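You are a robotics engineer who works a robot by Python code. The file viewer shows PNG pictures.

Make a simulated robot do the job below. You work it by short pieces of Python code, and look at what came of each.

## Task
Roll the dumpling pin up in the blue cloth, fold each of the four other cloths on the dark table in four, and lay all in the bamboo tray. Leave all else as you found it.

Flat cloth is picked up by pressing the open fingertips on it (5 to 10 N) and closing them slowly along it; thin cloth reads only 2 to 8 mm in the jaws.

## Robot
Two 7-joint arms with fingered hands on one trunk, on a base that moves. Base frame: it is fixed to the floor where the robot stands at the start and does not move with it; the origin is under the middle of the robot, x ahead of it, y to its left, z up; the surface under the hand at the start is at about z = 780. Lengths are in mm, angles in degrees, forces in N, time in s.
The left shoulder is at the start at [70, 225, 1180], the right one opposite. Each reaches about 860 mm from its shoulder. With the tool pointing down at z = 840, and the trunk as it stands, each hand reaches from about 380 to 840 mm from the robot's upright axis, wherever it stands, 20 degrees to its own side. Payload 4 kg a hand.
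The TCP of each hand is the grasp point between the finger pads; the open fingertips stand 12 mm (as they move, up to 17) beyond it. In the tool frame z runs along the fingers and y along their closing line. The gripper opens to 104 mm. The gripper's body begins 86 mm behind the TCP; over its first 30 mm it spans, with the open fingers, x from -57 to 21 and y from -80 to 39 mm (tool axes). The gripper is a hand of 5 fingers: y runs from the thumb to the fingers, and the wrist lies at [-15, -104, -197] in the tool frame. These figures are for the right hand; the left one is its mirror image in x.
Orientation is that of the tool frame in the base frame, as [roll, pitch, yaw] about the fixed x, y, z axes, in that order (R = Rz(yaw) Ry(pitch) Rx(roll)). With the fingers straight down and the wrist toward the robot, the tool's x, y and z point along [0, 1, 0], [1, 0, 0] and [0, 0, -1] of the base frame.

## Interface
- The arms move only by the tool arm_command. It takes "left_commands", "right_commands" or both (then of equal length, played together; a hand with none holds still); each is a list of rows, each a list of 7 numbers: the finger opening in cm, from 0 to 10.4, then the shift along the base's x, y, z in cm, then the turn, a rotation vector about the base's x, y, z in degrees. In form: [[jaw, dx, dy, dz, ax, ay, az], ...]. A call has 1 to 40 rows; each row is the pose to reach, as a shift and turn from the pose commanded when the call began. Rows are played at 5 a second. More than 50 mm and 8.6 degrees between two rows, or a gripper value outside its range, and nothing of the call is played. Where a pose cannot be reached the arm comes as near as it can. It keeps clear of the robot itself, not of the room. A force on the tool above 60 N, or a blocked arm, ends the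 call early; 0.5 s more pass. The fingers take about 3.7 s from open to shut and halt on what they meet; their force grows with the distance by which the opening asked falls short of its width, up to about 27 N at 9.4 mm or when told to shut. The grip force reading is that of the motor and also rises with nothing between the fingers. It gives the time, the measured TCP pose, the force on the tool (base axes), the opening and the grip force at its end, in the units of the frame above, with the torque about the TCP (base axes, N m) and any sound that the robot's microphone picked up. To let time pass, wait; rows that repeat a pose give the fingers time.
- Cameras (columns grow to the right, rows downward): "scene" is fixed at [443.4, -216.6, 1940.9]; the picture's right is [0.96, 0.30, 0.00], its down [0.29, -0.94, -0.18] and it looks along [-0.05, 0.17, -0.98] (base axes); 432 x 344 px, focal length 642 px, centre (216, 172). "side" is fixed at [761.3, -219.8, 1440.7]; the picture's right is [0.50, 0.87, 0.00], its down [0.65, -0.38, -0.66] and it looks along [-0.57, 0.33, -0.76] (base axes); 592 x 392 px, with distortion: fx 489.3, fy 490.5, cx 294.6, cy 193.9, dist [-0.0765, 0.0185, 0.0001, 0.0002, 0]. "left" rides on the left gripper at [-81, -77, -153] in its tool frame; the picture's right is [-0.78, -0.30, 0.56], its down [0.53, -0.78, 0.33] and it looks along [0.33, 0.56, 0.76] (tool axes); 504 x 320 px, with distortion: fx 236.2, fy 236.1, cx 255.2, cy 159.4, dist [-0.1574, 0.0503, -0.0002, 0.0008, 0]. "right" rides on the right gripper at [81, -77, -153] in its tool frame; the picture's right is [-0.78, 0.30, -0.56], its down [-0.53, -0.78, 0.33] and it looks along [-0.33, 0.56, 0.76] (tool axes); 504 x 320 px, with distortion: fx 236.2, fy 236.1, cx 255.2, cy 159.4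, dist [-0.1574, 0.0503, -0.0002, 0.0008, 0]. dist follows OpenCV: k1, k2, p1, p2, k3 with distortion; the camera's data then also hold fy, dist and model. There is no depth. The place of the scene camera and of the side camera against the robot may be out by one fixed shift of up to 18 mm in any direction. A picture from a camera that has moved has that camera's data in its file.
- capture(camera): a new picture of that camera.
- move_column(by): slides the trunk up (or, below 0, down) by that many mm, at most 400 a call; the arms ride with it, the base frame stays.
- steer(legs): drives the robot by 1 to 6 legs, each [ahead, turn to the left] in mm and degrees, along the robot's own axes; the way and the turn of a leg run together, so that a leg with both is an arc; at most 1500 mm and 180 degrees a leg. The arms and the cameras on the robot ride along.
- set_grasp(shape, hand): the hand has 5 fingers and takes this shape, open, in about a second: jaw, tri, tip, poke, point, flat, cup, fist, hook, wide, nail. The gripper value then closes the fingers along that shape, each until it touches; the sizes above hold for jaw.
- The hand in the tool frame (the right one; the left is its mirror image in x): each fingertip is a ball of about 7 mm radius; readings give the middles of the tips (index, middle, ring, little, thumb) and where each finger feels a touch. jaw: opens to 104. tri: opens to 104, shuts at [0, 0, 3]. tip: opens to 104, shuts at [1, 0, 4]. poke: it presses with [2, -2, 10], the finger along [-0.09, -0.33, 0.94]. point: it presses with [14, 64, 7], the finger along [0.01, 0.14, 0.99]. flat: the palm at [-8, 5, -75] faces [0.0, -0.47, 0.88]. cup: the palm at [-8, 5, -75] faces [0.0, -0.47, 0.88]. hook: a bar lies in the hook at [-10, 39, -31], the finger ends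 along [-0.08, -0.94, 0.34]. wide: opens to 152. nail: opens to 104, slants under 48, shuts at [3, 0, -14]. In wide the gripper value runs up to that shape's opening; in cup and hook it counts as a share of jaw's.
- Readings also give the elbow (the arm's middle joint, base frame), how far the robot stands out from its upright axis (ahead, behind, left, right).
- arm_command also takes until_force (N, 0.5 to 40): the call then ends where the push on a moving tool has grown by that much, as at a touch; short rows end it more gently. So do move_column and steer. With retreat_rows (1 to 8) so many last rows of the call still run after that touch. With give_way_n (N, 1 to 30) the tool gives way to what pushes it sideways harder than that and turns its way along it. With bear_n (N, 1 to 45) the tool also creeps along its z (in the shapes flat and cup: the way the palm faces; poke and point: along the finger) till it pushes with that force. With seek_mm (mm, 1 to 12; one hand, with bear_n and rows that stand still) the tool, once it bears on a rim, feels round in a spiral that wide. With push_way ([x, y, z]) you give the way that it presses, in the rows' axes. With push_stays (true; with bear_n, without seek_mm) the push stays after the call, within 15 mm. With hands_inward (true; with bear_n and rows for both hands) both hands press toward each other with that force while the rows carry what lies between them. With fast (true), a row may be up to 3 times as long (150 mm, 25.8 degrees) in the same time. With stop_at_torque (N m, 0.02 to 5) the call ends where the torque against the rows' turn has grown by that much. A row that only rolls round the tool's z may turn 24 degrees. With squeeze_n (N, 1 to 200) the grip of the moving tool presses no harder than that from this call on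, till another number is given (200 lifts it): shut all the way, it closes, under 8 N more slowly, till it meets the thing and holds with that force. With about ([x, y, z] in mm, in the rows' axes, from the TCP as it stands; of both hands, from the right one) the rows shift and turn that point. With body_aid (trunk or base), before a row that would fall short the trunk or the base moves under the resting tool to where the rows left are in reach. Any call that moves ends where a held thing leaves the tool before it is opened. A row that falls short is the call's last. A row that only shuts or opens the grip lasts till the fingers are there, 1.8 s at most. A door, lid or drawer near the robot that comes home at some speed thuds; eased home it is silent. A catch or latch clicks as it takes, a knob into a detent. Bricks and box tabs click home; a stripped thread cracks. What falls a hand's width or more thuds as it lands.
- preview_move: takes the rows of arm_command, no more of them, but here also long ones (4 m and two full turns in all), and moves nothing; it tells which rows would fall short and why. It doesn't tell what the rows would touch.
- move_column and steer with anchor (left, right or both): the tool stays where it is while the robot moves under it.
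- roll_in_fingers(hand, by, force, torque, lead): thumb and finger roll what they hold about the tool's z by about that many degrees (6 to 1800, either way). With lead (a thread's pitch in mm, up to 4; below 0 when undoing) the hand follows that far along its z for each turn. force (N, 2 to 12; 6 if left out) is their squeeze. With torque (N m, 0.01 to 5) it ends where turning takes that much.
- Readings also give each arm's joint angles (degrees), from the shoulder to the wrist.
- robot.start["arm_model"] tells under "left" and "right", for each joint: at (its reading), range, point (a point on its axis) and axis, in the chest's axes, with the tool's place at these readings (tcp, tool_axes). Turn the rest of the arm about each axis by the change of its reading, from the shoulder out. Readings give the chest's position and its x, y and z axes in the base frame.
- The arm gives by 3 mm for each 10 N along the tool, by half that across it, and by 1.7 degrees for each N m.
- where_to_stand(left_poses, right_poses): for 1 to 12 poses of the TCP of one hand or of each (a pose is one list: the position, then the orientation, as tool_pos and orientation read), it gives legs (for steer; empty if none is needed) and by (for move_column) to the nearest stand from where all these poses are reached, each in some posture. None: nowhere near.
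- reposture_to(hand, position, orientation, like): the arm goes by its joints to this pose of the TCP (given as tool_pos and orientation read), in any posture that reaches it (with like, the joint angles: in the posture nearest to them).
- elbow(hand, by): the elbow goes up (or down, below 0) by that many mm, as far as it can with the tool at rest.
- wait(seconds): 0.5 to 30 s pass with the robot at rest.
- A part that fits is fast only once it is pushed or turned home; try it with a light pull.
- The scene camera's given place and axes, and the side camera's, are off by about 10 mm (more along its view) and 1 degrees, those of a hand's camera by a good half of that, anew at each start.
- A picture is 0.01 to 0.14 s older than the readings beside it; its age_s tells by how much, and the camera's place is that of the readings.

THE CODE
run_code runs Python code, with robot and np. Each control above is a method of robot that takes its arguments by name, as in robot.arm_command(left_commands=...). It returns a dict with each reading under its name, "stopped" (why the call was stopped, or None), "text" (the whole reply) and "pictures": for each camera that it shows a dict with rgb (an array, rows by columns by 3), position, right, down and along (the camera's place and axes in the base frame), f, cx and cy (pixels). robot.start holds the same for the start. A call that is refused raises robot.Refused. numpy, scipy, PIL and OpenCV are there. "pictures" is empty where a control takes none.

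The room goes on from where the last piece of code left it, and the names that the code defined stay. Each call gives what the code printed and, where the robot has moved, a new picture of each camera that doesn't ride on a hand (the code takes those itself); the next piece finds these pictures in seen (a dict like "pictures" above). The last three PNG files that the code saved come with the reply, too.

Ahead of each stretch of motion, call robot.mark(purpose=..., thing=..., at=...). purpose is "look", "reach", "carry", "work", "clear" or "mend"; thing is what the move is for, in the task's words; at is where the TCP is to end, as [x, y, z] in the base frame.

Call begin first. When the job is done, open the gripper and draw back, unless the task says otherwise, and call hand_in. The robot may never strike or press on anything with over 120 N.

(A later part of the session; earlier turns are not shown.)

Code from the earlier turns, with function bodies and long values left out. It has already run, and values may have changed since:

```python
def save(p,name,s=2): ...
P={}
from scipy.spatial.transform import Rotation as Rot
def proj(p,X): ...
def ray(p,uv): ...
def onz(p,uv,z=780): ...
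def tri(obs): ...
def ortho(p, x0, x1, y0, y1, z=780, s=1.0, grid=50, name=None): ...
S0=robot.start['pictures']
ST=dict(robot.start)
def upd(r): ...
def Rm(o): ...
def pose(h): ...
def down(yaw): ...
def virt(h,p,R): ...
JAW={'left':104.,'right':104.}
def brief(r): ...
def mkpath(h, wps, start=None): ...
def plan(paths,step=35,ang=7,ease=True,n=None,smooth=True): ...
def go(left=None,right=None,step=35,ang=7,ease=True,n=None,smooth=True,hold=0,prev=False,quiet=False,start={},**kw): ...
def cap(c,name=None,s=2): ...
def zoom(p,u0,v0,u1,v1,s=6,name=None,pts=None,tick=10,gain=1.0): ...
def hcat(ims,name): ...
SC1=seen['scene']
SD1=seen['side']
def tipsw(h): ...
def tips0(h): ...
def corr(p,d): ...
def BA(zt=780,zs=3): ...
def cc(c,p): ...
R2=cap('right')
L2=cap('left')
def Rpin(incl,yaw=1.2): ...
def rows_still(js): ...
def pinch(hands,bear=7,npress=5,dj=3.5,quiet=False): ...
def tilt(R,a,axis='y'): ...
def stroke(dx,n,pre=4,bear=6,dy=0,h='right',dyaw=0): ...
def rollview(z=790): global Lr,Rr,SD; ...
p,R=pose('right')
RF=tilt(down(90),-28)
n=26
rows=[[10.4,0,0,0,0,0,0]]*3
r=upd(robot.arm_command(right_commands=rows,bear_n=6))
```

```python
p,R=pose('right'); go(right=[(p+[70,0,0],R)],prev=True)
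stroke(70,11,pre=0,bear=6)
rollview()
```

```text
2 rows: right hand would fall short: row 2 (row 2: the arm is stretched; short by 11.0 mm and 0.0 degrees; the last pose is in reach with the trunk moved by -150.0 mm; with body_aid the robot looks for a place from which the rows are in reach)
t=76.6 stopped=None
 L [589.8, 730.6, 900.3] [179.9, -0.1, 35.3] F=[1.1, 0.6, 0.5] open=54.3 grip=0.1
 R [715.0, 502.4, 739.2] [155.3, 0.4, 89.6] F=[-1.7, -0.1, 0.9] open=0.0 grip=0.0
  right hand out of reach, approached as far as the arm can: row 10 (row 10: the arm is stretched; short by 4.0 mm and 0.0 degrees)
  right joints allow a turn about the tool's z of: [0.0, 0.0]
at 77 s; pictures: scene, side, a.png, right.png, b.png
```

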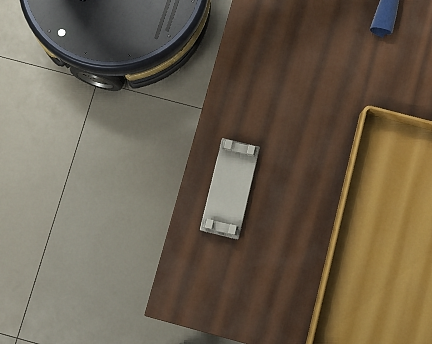

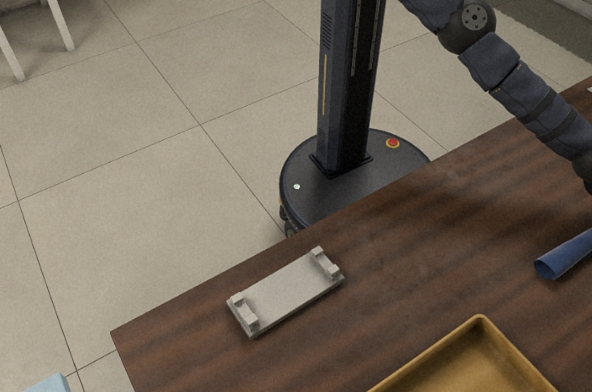

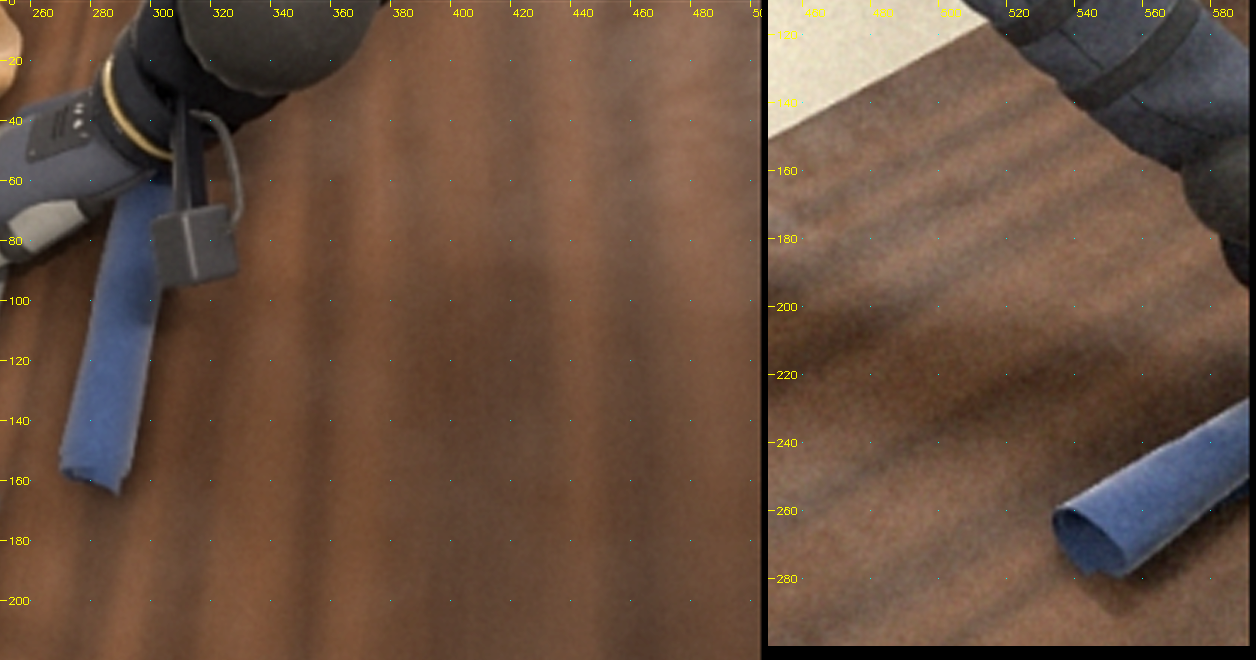

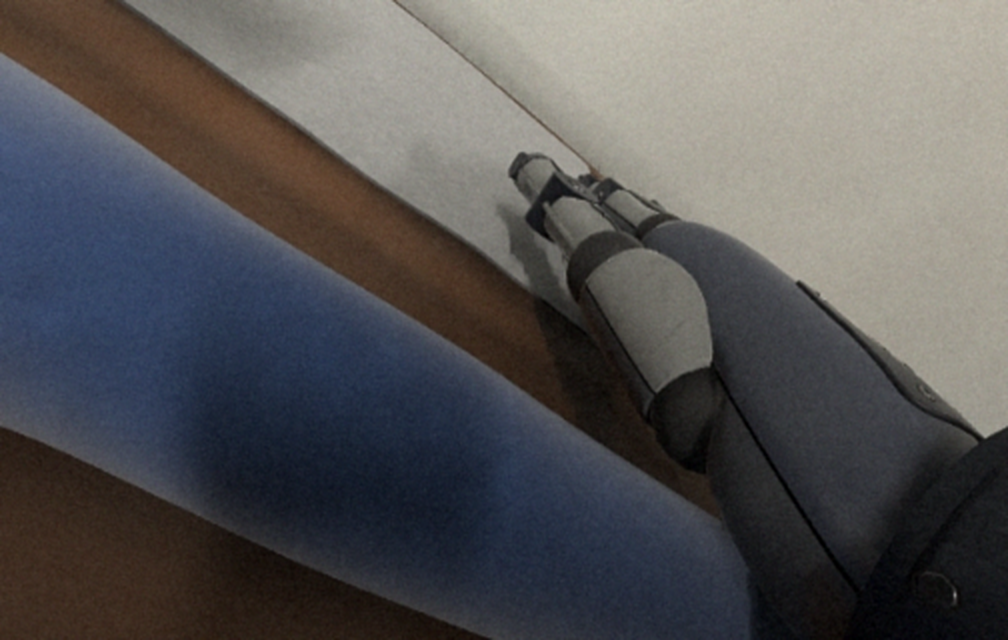

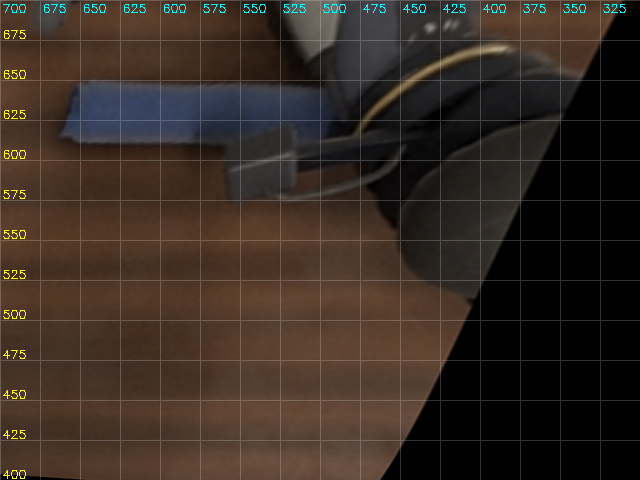

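```python
hcat([ortho(cc('left',L2),580,1060,-320,220,z=819,s=1.15),ortho(cc('right',P['right']),580,1060,-320,220,z=819,s=1.15)],'a.png')
hcat([ortho(cc('left',P['left']),580,1060,-320,220,z=786,s=1.15),ortho(cc('scene',SC1),580,1060,-320,220,z=819,s=1.15)],'b.png')
print(tri([(cc('left',L2),(260,50)),(cc('left',P['left']),(222,55.5))]))
print(tri([(cc('right',R2),(380,85)),(cc('right',P['right']),(285,41))]))
```

```text
(array([947.18852643, 173.08559516, 816.27927801]), [array([ 0., -0.]), array([0., 0.])])
(array([ 977.28342829, -254.61631196,  814.67260472]), [array([ 0.6, -1.4]), array([-0.3,  1.6])])
at 77 s; pictures: a.png, b.png
```

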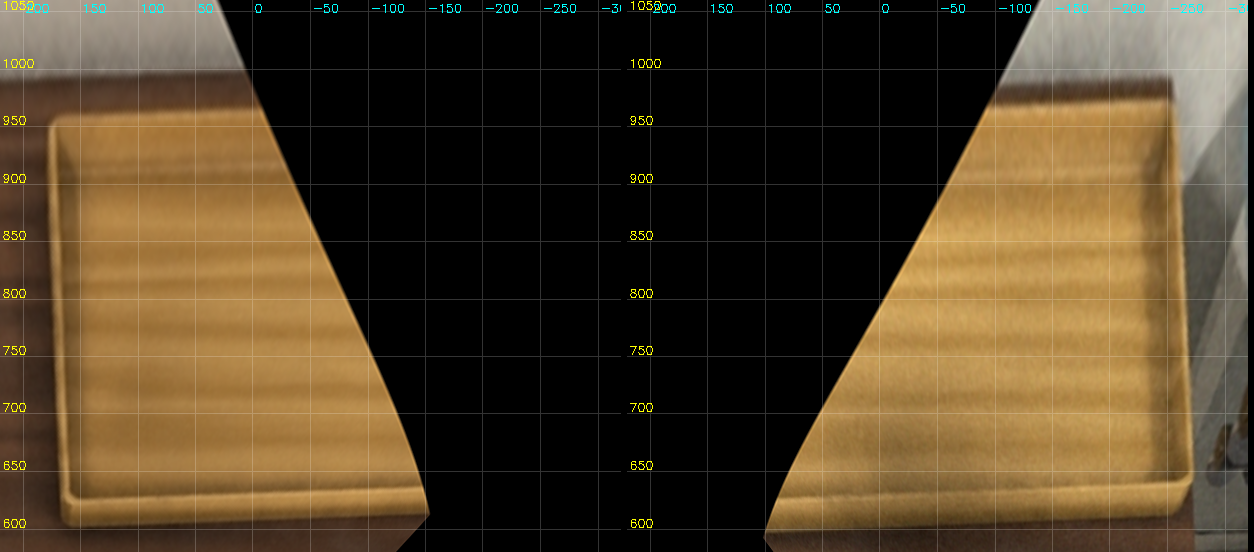

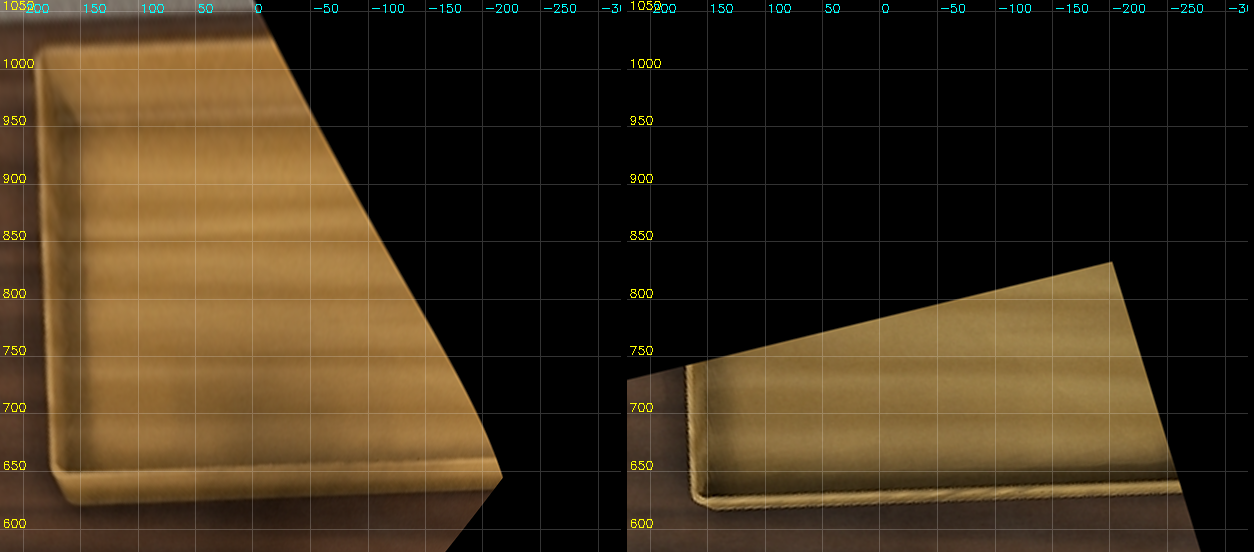

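```python
hcat([zoom(S0['scene'],0,0,190,270,3,gain=2,tick=20),zoom(S0['side'],90,0,320,300,2.8,gain=2,tick=20)],'a.png')
for a,b in [((63,116),(246,231)),((41,179),(197,256)),((66,75),(274,210))]:
    print(tri([(cc('scene',SC1),a),(cc('side',SD1),b)]))
print(ST['stands out'],ST['right_joint angles'],ST['chest position'])
```

```text
(array([-44.26206621,  83.28185677, 279.23779   ]), [array([-0.2,  0.5]), array([ 0.5, -0.2])])
(array([-45.21120031, -82.72810683, 268.78559569]), [array([ 1. , -2.2]), array([-2.1,  0.8])])
(array([-76.05292883, 193.88750226, 272.08030581]), [array([-0.1,  0.3]), array([ 0.3, -0.1])])
[870.0, 270.0, 510.0, 310.0] [57.2, -13.5, -66.9, 13.5, -22.0, -26.5, 87.1] [-54.6, 500.0, 1177.8]
at 77 s; pictures: a.png
```

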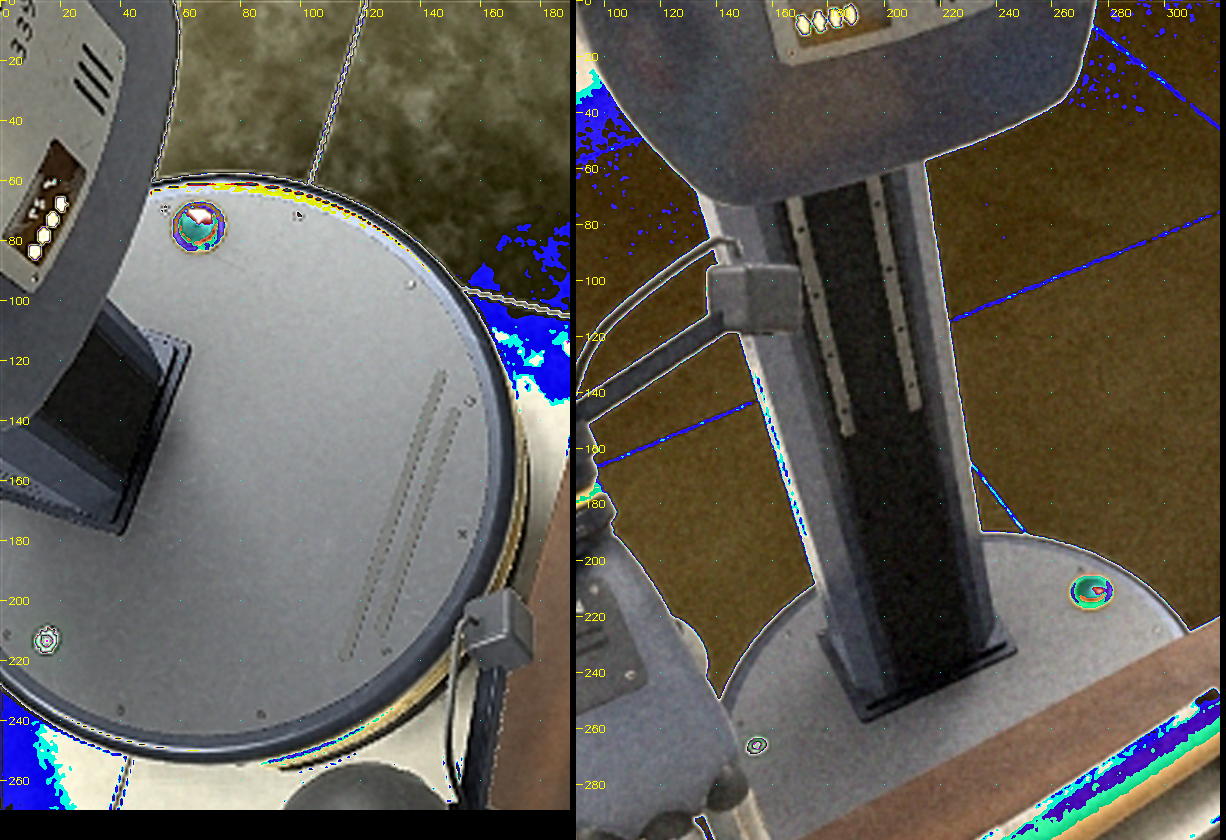

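```python
robot.mark(purpose='reach',thing='rolled blue cloth with the pin',at=[626,400,796])
wr=[((706,500,775),tilt(down(90),-22),104),((660,450,845),tilt(down(97),-10),104),((622,398,860),down(103),104)]
wl=[((595,715,900),down(42),54),((612,640,880),down(64),54),((626,592,860),down(79),54)]
go(right=wr,left=wl,prev=True)
go(right=wr,left=wl,step=28)
r=upd(robot.set_grasp(shape='jaw',hand='right')); JAW['right']=104.
L10=cap('left','left.png');R10=cap('right','right.png')
hcat([ortho(cc('left',L10),540,740,300,700,z=796,s=1.6,grid=25),ortho(cc('right',R10),540,740,300,700,z=796,s=1.6,grid=25)],'a.png')
```

```text
8 rows: every row is in reach
t=79.7 stopped=None
 L [625.5, 591.3, 859.2] [-179.9, -0.1, 78.9] F=[-0.7, 1.7, 0.9] open=54.3 grip=0.1
 R [622.0, 397.8, 859.2] [179.9, 0.2, 103.2] F=[-1.1, 2.6, 0.1] open=0.0 grip=0.1
  left joints allow a turn about the tool's z of: [20.0, -90.0]
  right joints allow a turn about the tool's z of: [100.0, -80.0]
at 81 s; pictures: scene, side, left.png, right.png, a.png
```

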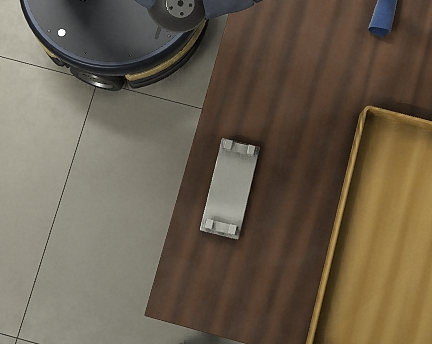

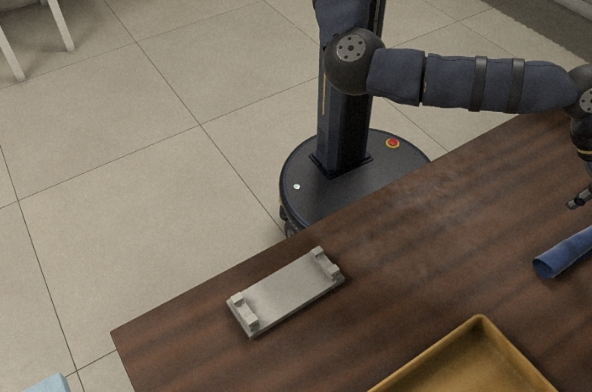

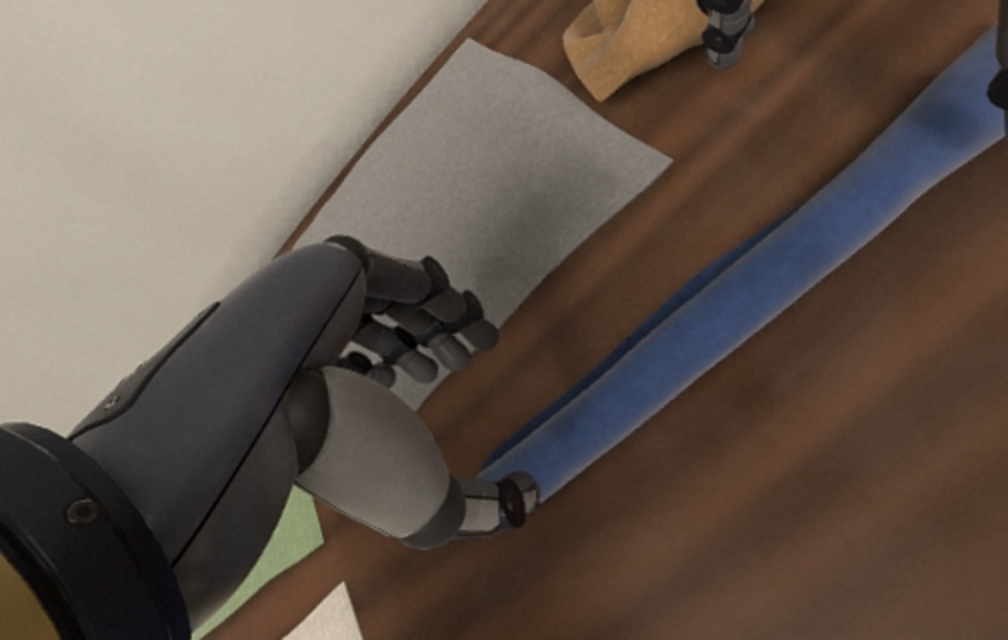

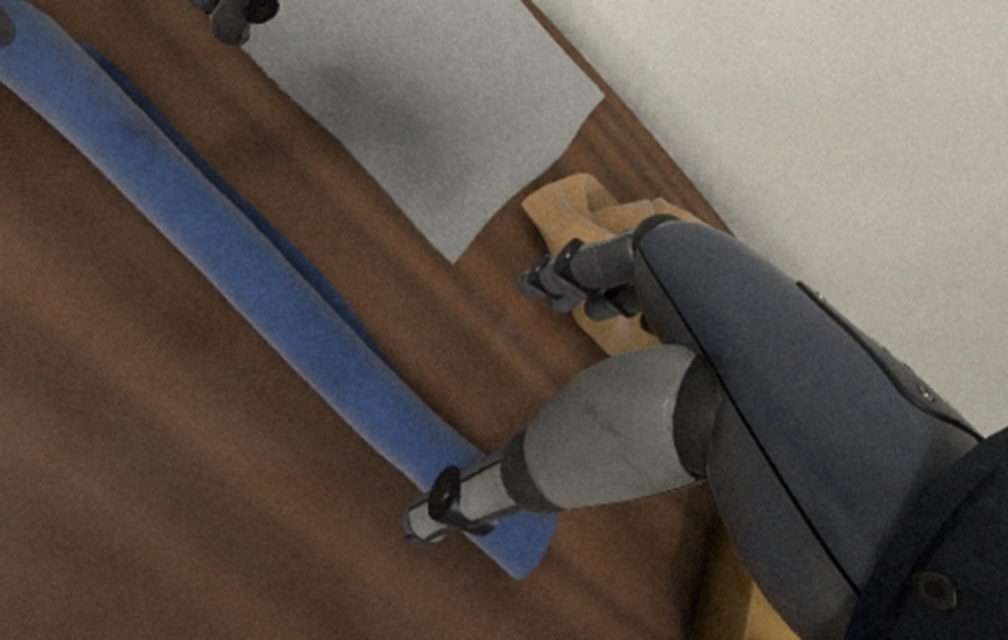

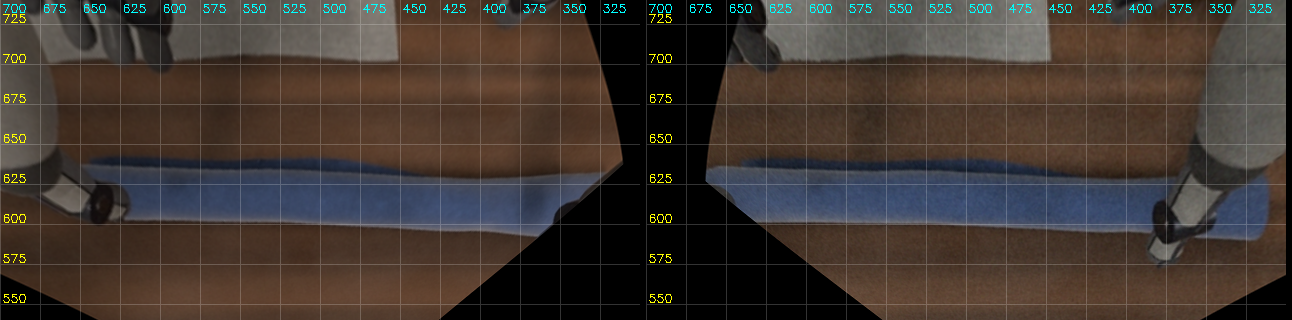

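```python
RR=tilt(down(104),-18);RL=tilt(down(76),-18)
wr=[((604,400,830),RR,42),((610.5,400,799),RR,40)]
wl=[((610,585,830),RL,42),((616,585,799),RL,40)]
go(right=wr,left=wl,prev=True)
go(right=wr[:1],left=wl[:1],n=11,quiet=True)
print(ST['left_opening'],ST['right_opening'])
go(right=wr[1:],left=wl[1:],step=10)
L11=cap('left','left.png');R11=cap('right','right.png')
```

```text
5 rows: every row is in reach
42.6 41.4
t=84.8 stopped=None
 L [615.4, 585.5, 800.6] [162.6, -4.2, 76.8] F=[-0.3, 2.9, 0.1] open=40.5 grip=0.0
 R [608.9, 400.6, 801.1] [162.3, 4.1, 103.3] F=[-0.7, 0.0, 4.5] open=39.6 grip=0.0
  left joints allow a turn about the tool's z of: [110.0, -120.0]
  right joints allow a turn about the tool's z of: [130.0, -40.0]
  left_touch: [-, -, -, -, [-4.3, -30.6, 12.0]]
  right_touch: [-, -, -, -, [3.6, -30.7, 11.6]]
at 85 s; pictures: scene, side, left.png, right.png
```

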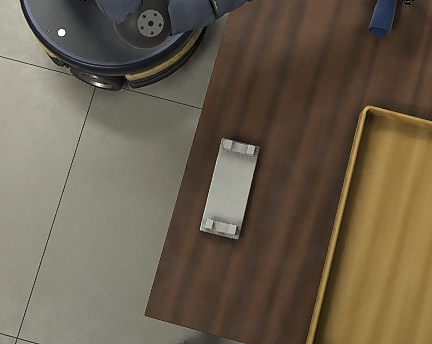

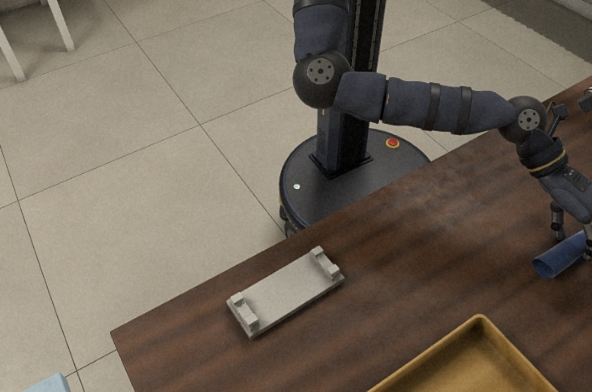

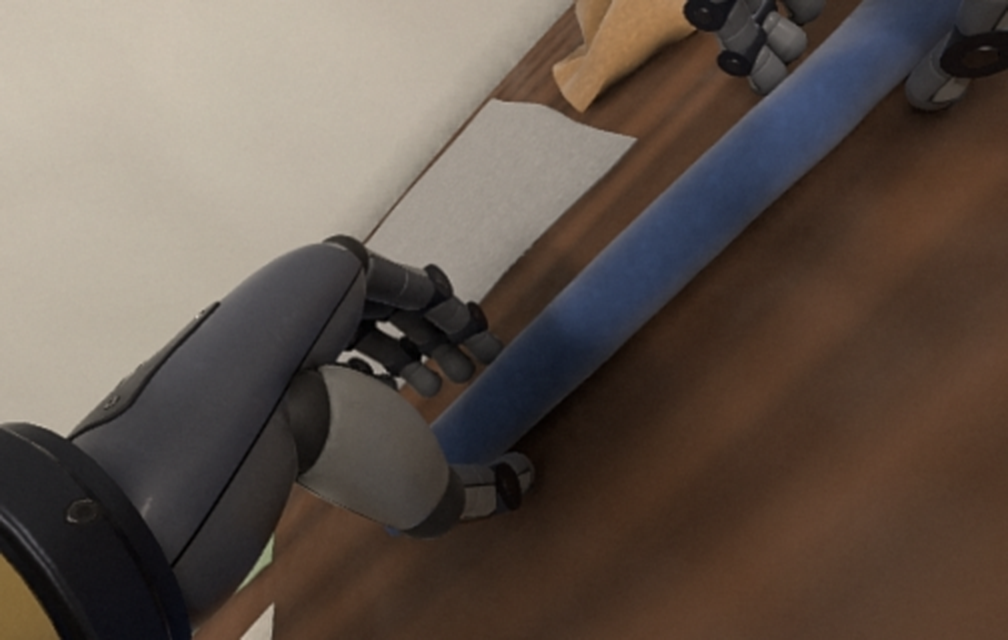

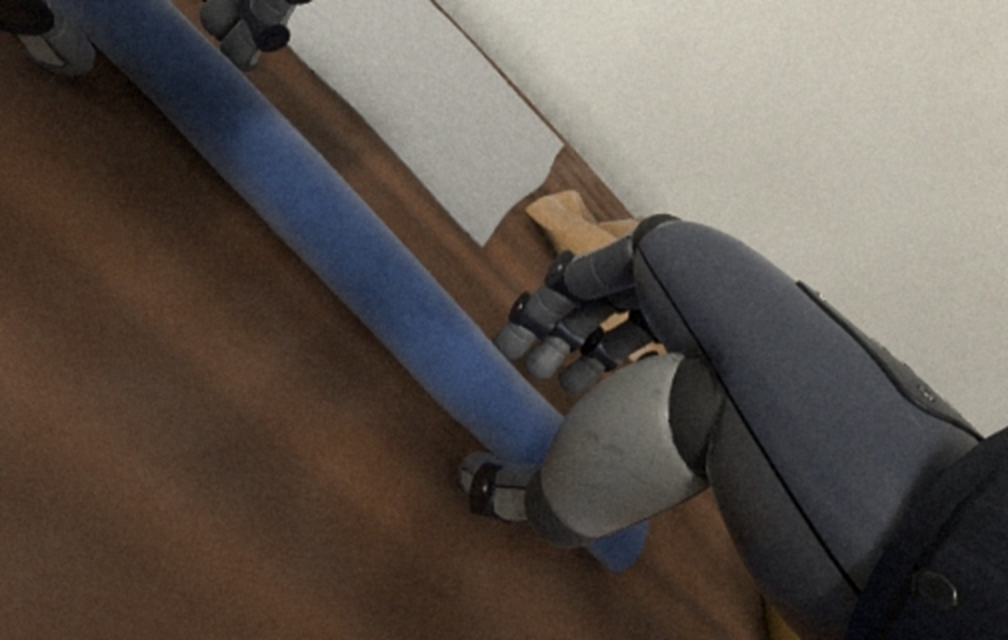

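```python
RR=tilt(down(104),-13);RL=tilt(down(76),-13)
go(right=[((610.5,400,796.5),RR,0)],left=[((616,585,796.5),RL,0)],n=1,hold=5,squeeze_n=10,ease=False,
   start={'right':(np.array([610.5,400,799]),tilt(down(104),-18)),'left':(np.array([616,585,799.]),tilt(down(76),-18))})
print(ST['left_fingertips'],ST['right_fingertips'])
robot.mark(purpose='carry',thing='rolled blue cloth with the pin',at=[480,400,900])
wr=[((618,400,803),tilt(down(104),8)),((600,400,850),tilt(down(104),14)),((500,405,890),tilt(down(104),14))]
wl=[((623.5,585,803),tilt(down(76),8)),((603,585,850),tilt(down(76),14)),((500,590,890),tilt(down(76),14))]
go(right=wr,left=wl,prev=True)
go(right=wr,left=wl,step=20,ang=5)
L11=cap('left','left.png');R11=cap('right','right.png')
```

```text
t=86.5 stopped=None
 L [616.5, 585.3, 798.2] [166.9, -3.1, 76.2] F=[0.8, 2.1, 1.2] open=20.1 grip=9.5
 R [609.6, 400.5, 798.1] [167.3, 3.0, 103.6] F=[-2.1, -0.3, 2.7] open=21.6 grip=10.0
  left joints allow a turn about the tool's z of: [40.0, -110.0]
  right joints allow a turn about the tool's z of: [120.0, -100.0]
  left_touch: [[-8.3, 13.3, 5.0], -, -, -, -]
  right_touch: [-, -, -, -, [2.8, -26.9, 11.9]]
[[-5.8, 18.7, 4.2], [10.3, 15.6, 4.4], [28.3, 10.2, 0.6], [42.5, 12.7, -11.7], [0.0, -22.1, 3.2]] [[6.5, 19.3, 3.5], [-10.6, 15.2, 5.2], [-27.3, 11.4, 2.0], [-42.5, 11.7, -12.0], [-0.2, -23.0, 2.3]]
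9 rows: every row is in reach
t=90.0 stopped=None
 L [499.4, 590.5, 888.1] [-166.4, 3.5, 76.7] F=[1.1, 0.7, -0.9] open=18.0 grip=9.9
 R [500.4, 404.2, 887.6] [-166.7, -3.3, 103.5] F=[0.2, 1.3, 1.3] open=19.2 grip=10.3
  left joints allow a turn about the tool's z of: [130.0, -130.0]
  right joints allow a turn about the tool's z of: [140.0, -130.0]
  left_touch: [[-7.6, 13.0, 5.2], -, -, -, -]
at 91 s; pictures: scene, side, left.png, right.png
```

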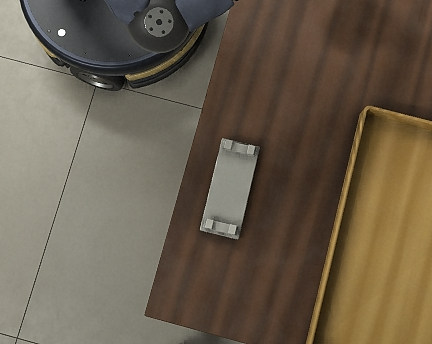

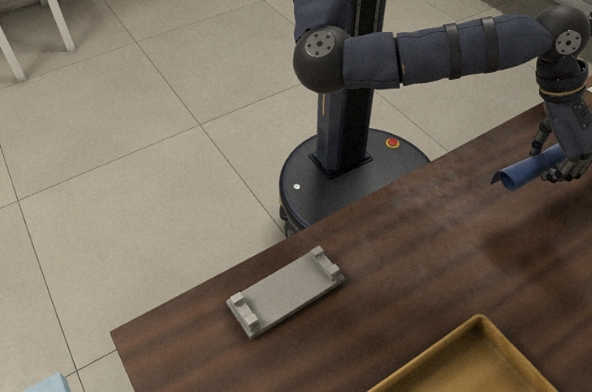

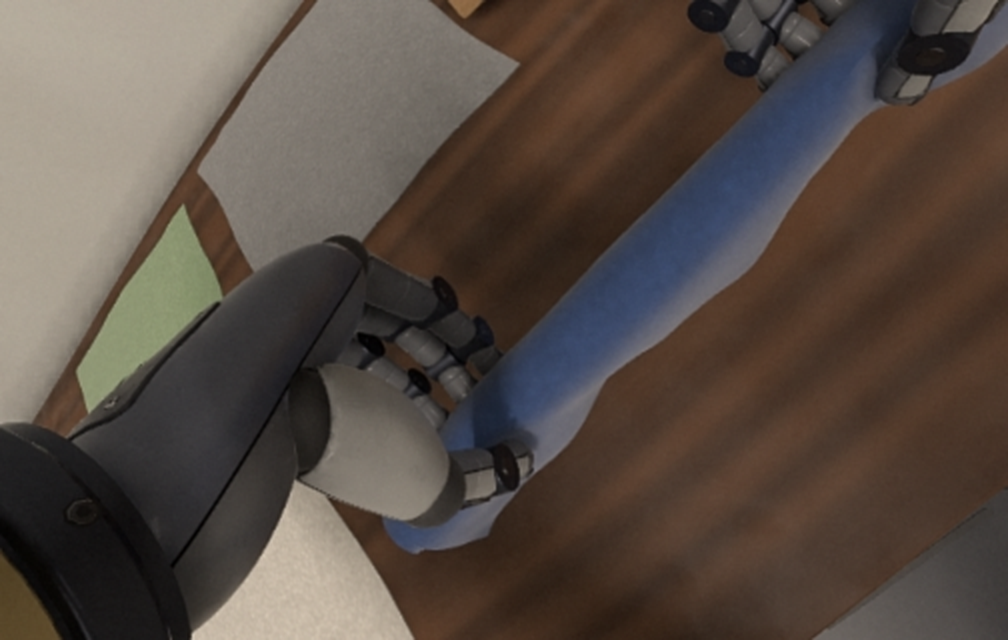

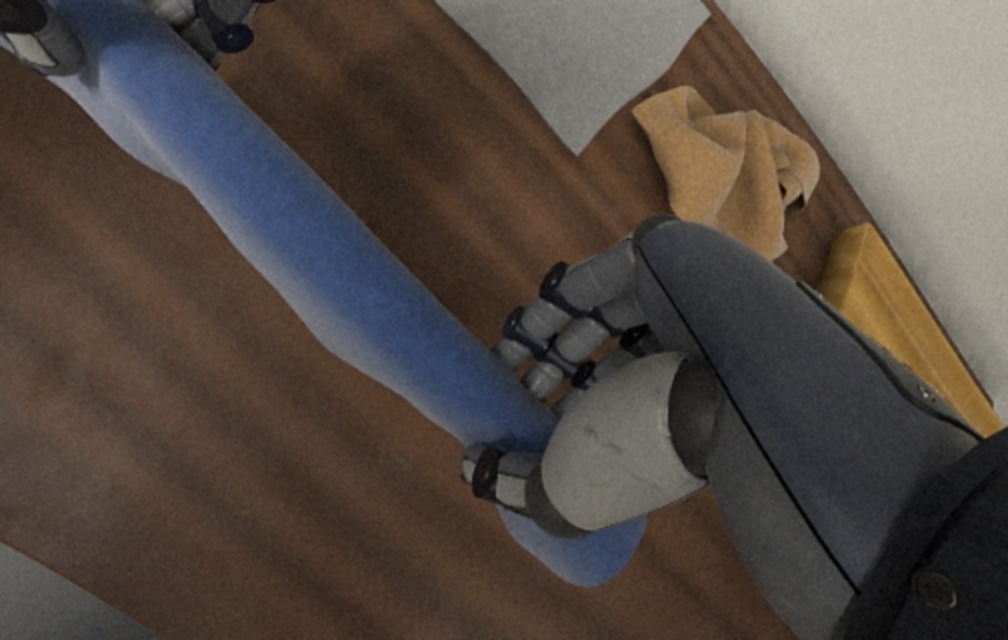

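```python
print(tri([(cc('side',SD1),(62,373)),(cc('right',P['right']),(243,316))]))
print(tri([(cc('right',R2),(385,96)),(cc('right',P['right']),(306,58))]))
def base():
    c=ST['chest position'];a=ST['chest axes'][0]; return np.array(c[:2]),np.degrees(np.arctan2(a[1],a[0]))
def legs_to(x,y,hd,back=False):
    b,h=base(); d=np.array([x,y])-b; az=np.degrees(np.arctan2(d[1],d[0])); L=np.linalg.norm(d)
    if back: az=(az+360)%360-180; L=-L
    w=lambda a:(a+180)%360-180
    return [[0,round(w(az-h),1)],[round(L,1),0],[0,round(w(hd-az),1)]]
print(legs_to(150,40,-6))
```

```text
(array([ 385.71047349, -381.17780228,  776.06864647]), [array([-1.5, -0.4]), array([-0.9, -1.2])])
(array([1099.21466395, -357.97130851,  761.75793905]), [array([-0.1,  0.3]), array([ 0. , -0.3])])
[[0, -66.2], [503.7, 0], [0, 60.1]]
at 91 s; pictures: none, as the robot has not moved
```

```python
robot.mark(purpose='carry',thing='rolled blue cloth with the pin',at=[700,-110,888])
r=upd(robot.steer(legs=legs_to(150,40,-6))); brief(r); print(base())
L12=cap('left','left.png');R12=cap('right','right.png')
```

```text
t=99.7 stopped=None
 L [718.6, 49.7, 888.1] [-166.0, 3.6, 69.9] F=[-0.3, 1.7, -1.1] open=18.0 grip=10.2
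 R [697.8, -135.4, 887.7] [-166.6, -3.3, 97.2] F=[-0.2, 0.7, -0.3] open=19.2 grip=10.1
  left_touch: [[-8.3, 12.4, 5.0], -, -, -, -]
(array([157.6,  23.7]), -6.476863104930332)
at 101 s; pictures: scene, side, left.png, right.png
```

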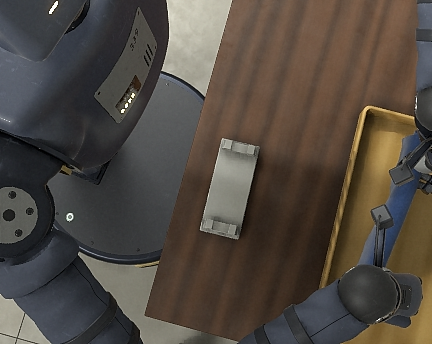

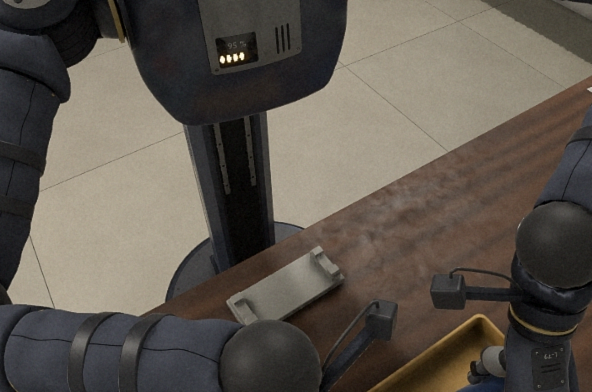

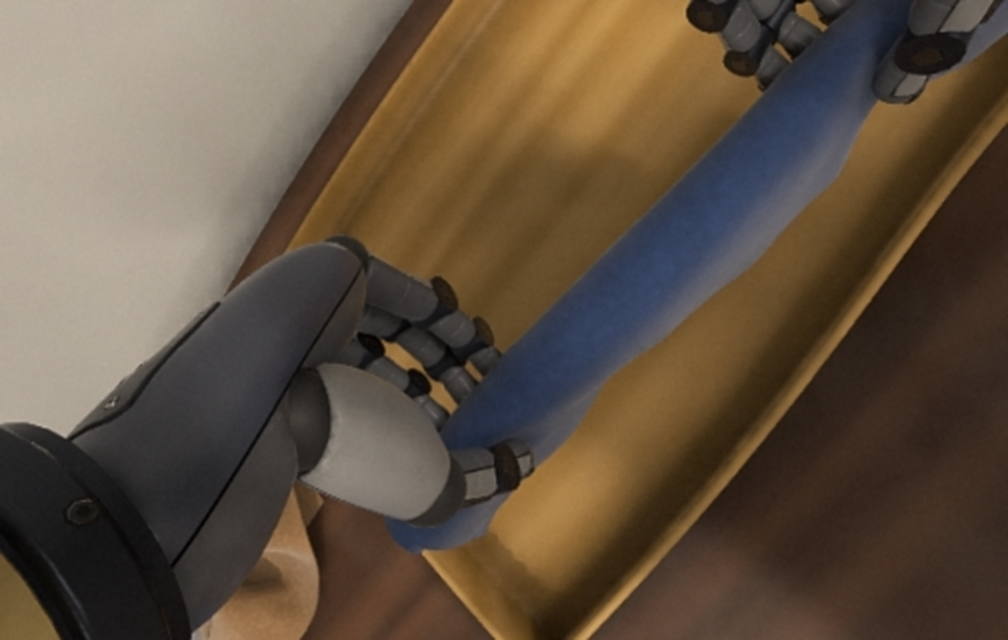

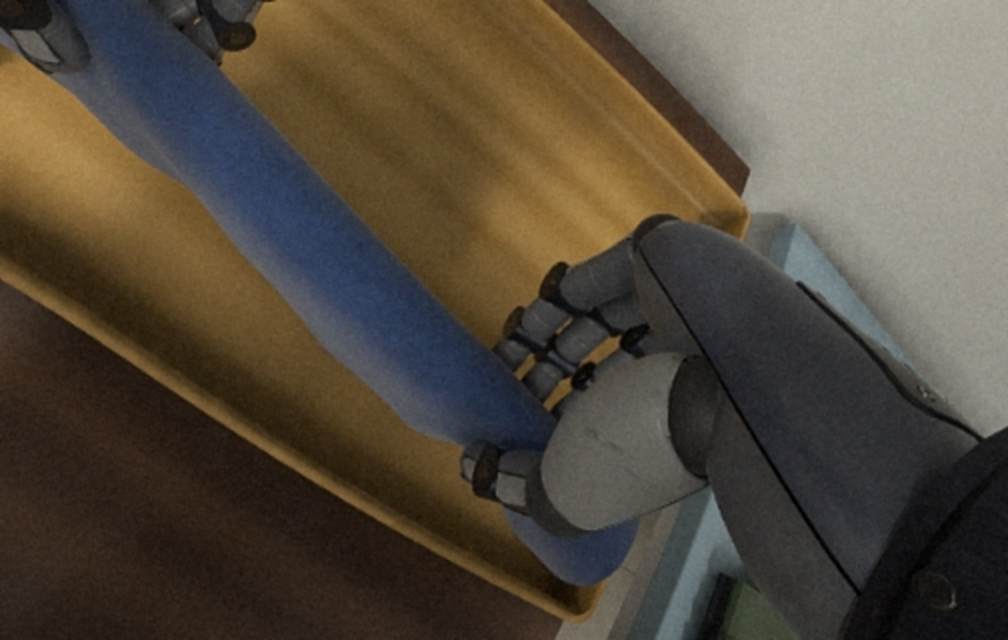

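```python
def Rz(a): return Rot.from_euler('z',a,degrees=True)
def rigid(mid,G):
    # both hands moved as one: their midpoint to mid, turned by G
    (pl,Rl),(pr,Rr)=pose('left'),pose('right'); m=(pl+pr)/2
    return (np.array(mid)+G.apply(pl-m),G*Rl),(np.array(mid)+G.apply(pr-m),G*Rr)
G=Rz(8.4)
W=[rigid(m,g) for m,g in [((722,-44,845),G),((716,-44,824),G),((694,-44,811),G),((679,-44,806),G)]]
wl=[w[0] for w in W];wr=[w[1] for w in W]
go(right=wr,left=wl,prev=True)
robot.mark(purpose='carry',thing='rolled blue cloth with the pin',at=wr[-1][0].round().tolist())
go(right=wr,left=wl,step=10,ang=4)
L12=cap('left','left.png');R12=cap('right','right.png')
```

```text
5 rows: every row is in reach
t=106.6 stopped=None
 L [675.5, 49.2, 806.7] [-165.9, 3.5, 78.4] F=[-0.2, 0.6, -1.2] open=17.7 grip=9.7
 R [682.6, -137.0, 808.3] [-166.9, -3.3, 105.4] F=[3.0, 0.4, 1.4] open=19.2 grip=10.2
  left joints allow a turn about the tool's z of: [30.0, -150.0]
  right joints allow a turn about the tool's z of: [150.0, -110.0]
  left_touch: [[-7.8, 13.7, 5.6], -, -, -, -]
at 107 s; pictures: scene, side, left.png, right.png
```

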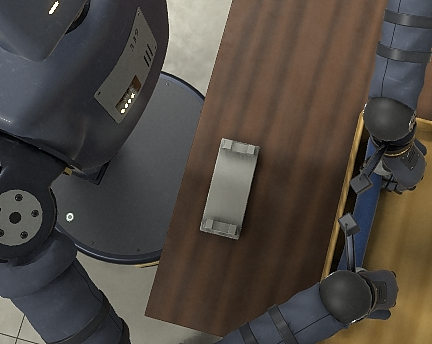

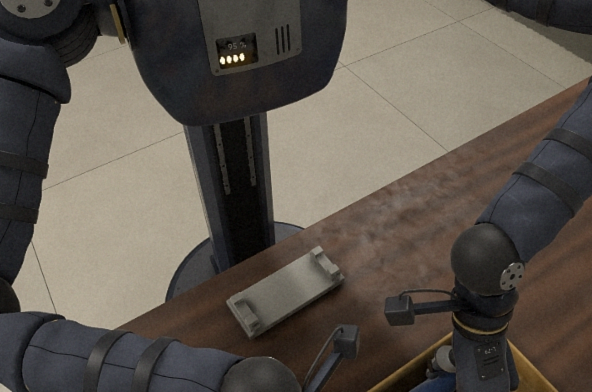

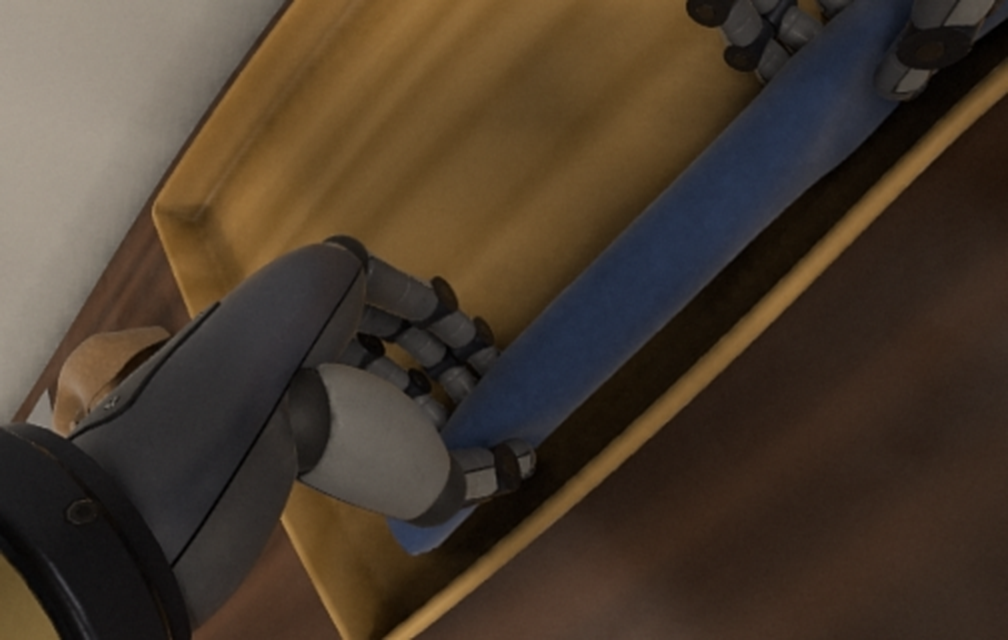

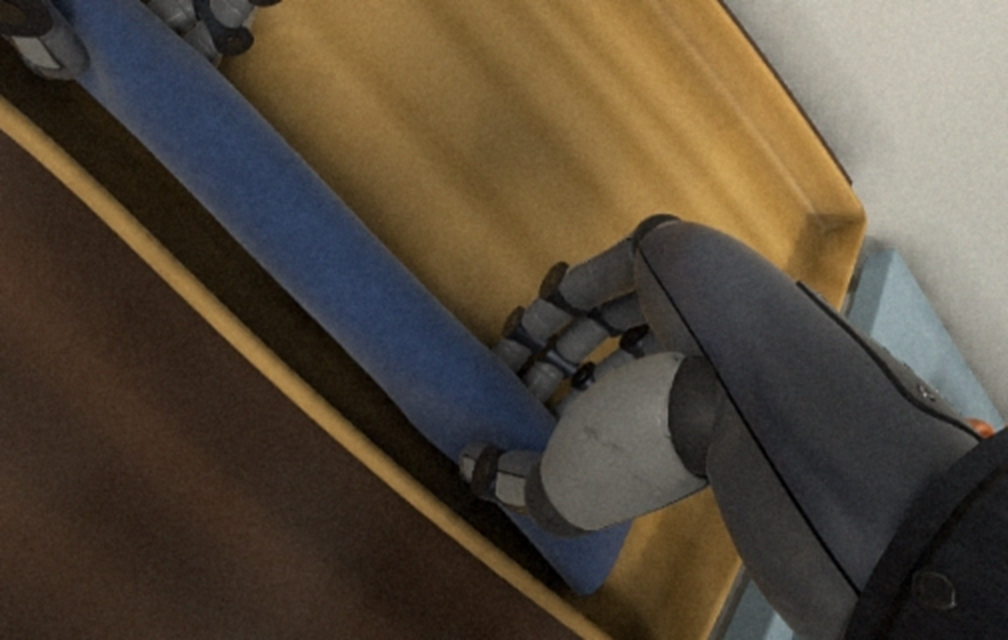

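```python
def rel(x,y,z):
    b,h=base(); v=Rz(h).apply([x,y,0]); return np.array([b[0]+v[0],b[1]+v[1],z])
robot.mark(purpose='clear',thing='rolled blue cloth with the pin',at=rel(520,-150,1000).round().tolist())
(pl,Rl),(pr,Rr)=pose('left'),pose('right')
go(right=[(pr+[0,0,0],None,33)],left=[(pl+[0,0,0],None,33)],n=1,hold=2,ease=False,squeeze_n=200,quiet=True)
hd=base()[1]
wl=[(pl+[8,0,35],Rl,36),(rel(520,150,1000),down(78+hd),44)]
wr=[(pr+[8,0,35],Rr,36),(rel(520,-150,1000),down(102+hd),44)]
go(right=wr,left=wl,step=25)
L13=cap('left','left.png');R13=cap('right','right.png')
hcat([ortho(cc('left',L13),600,1000,-300,220,z=800,s=1.2),ortho(cc('right',R13),600,1000,-300,220,z=800,s=1.2)],'a.png')
```

```text
t=111.4 stopped=None
 L [691.0, 113.8, 1000.2] [179.9, 0.1, 71.4] F=[0.5, 0.5, -2.6] open=42.6 grip=0.0
 R [656.6, -184.9, 997.8] [179.9, -0.2, 95.7] F=[1.2, 0.1, -2.2] open=43.8 grip=0.0
  left joints allow a turn about the tool's z of: [210.0, -140.0]
  right joints allow a turn about the tool's z of: [120.0, -210.0]
at 111 s; pictures: scene, side, left.png, right.png, a.png
```

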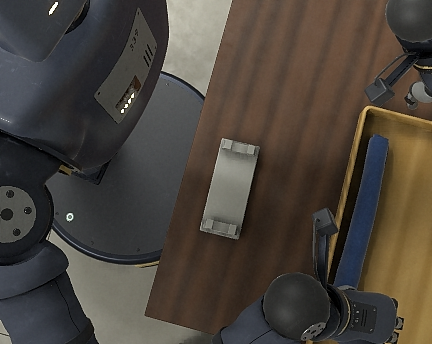

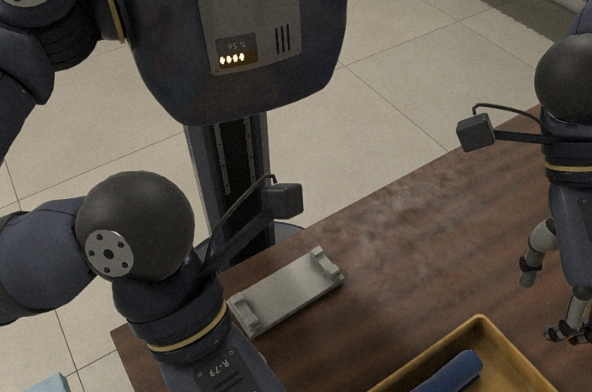

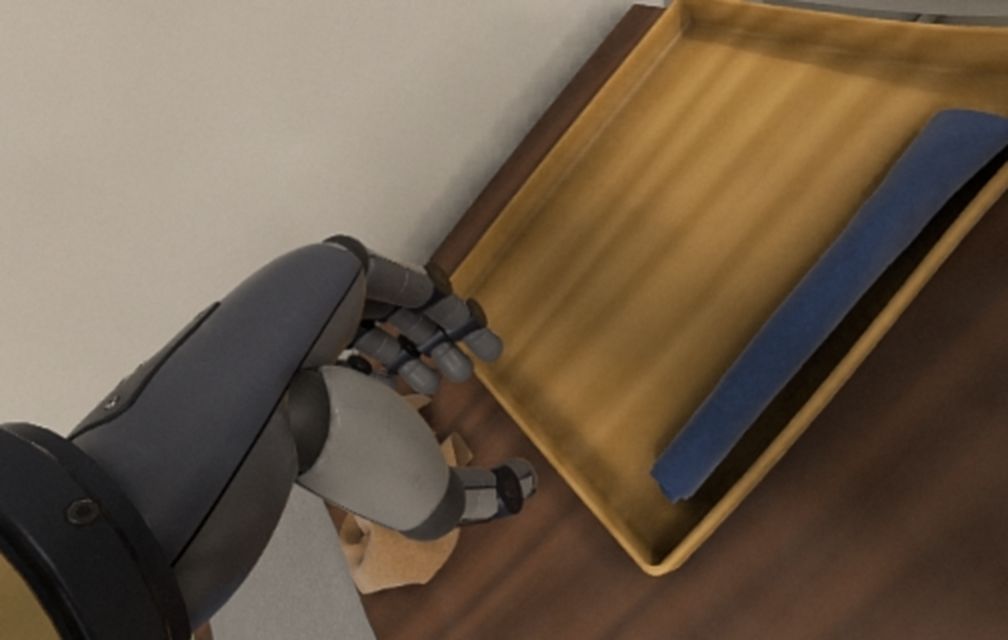

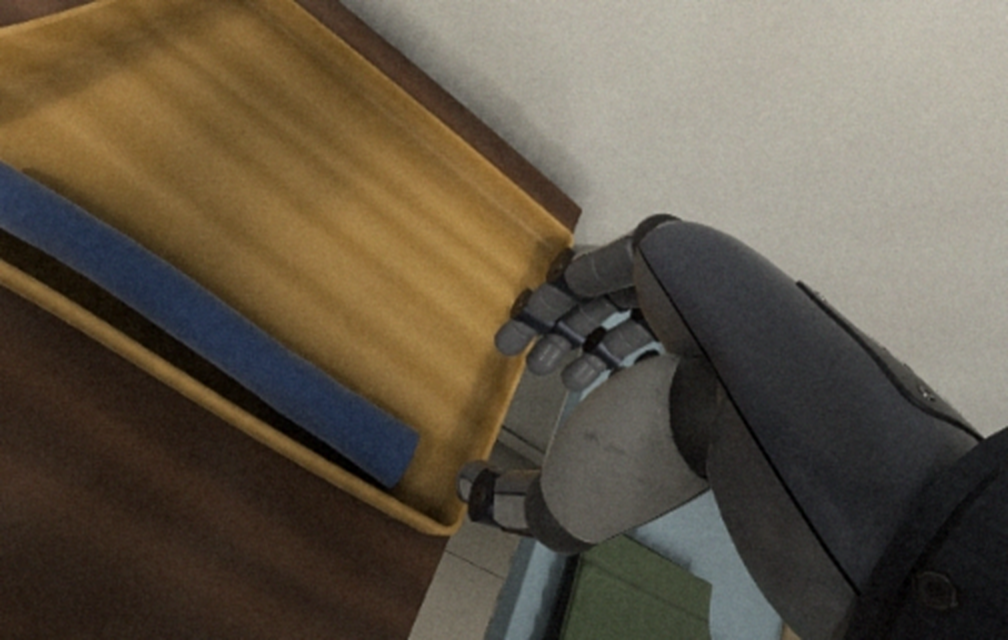

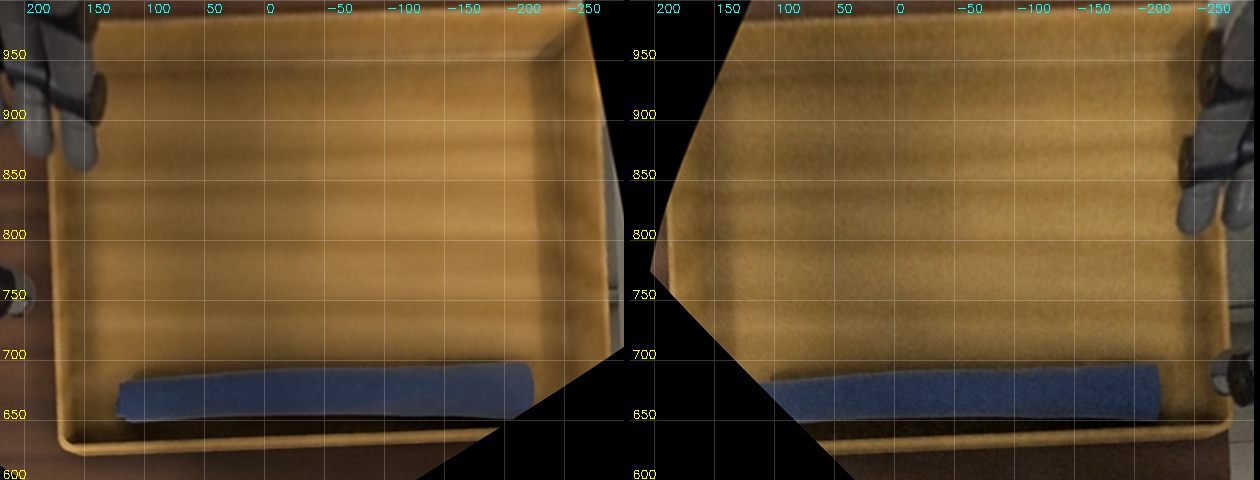

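```python
robot.mark(purpose='reach',thing='grey cloth',at=[690,450,1000])
r=upd(robot.steer(legs=legs_to(165,595,1))); brief(r); print(base())
L14=cap('left','left.png');R14=cap('right','right.png')
hcat([ortho(cc('left',L14),660,1060,200,800,z=781,s=1.1),ortho(cc('right',R14),660,1060,200,800,z=781,s=1.1)],'a.png')
```

```text
t=122.5 stopped=None
 L [692.7, 751.1, 999.3] [180.0, 0.2, 78.1] F=[-0.3, 0.4, -2.2] open=42.6 grip=0.1
 R [693.3, 450.3, 997.2] [179.9, 0.0, 102.0] F=[-1.4, 1.8, 0.2] open=43.8 grip=0.0
(array([173.1, 599.1]), 0.20053440944962445)
at 123 s; pictures: scene, side, left.png, right.png, a.png
```

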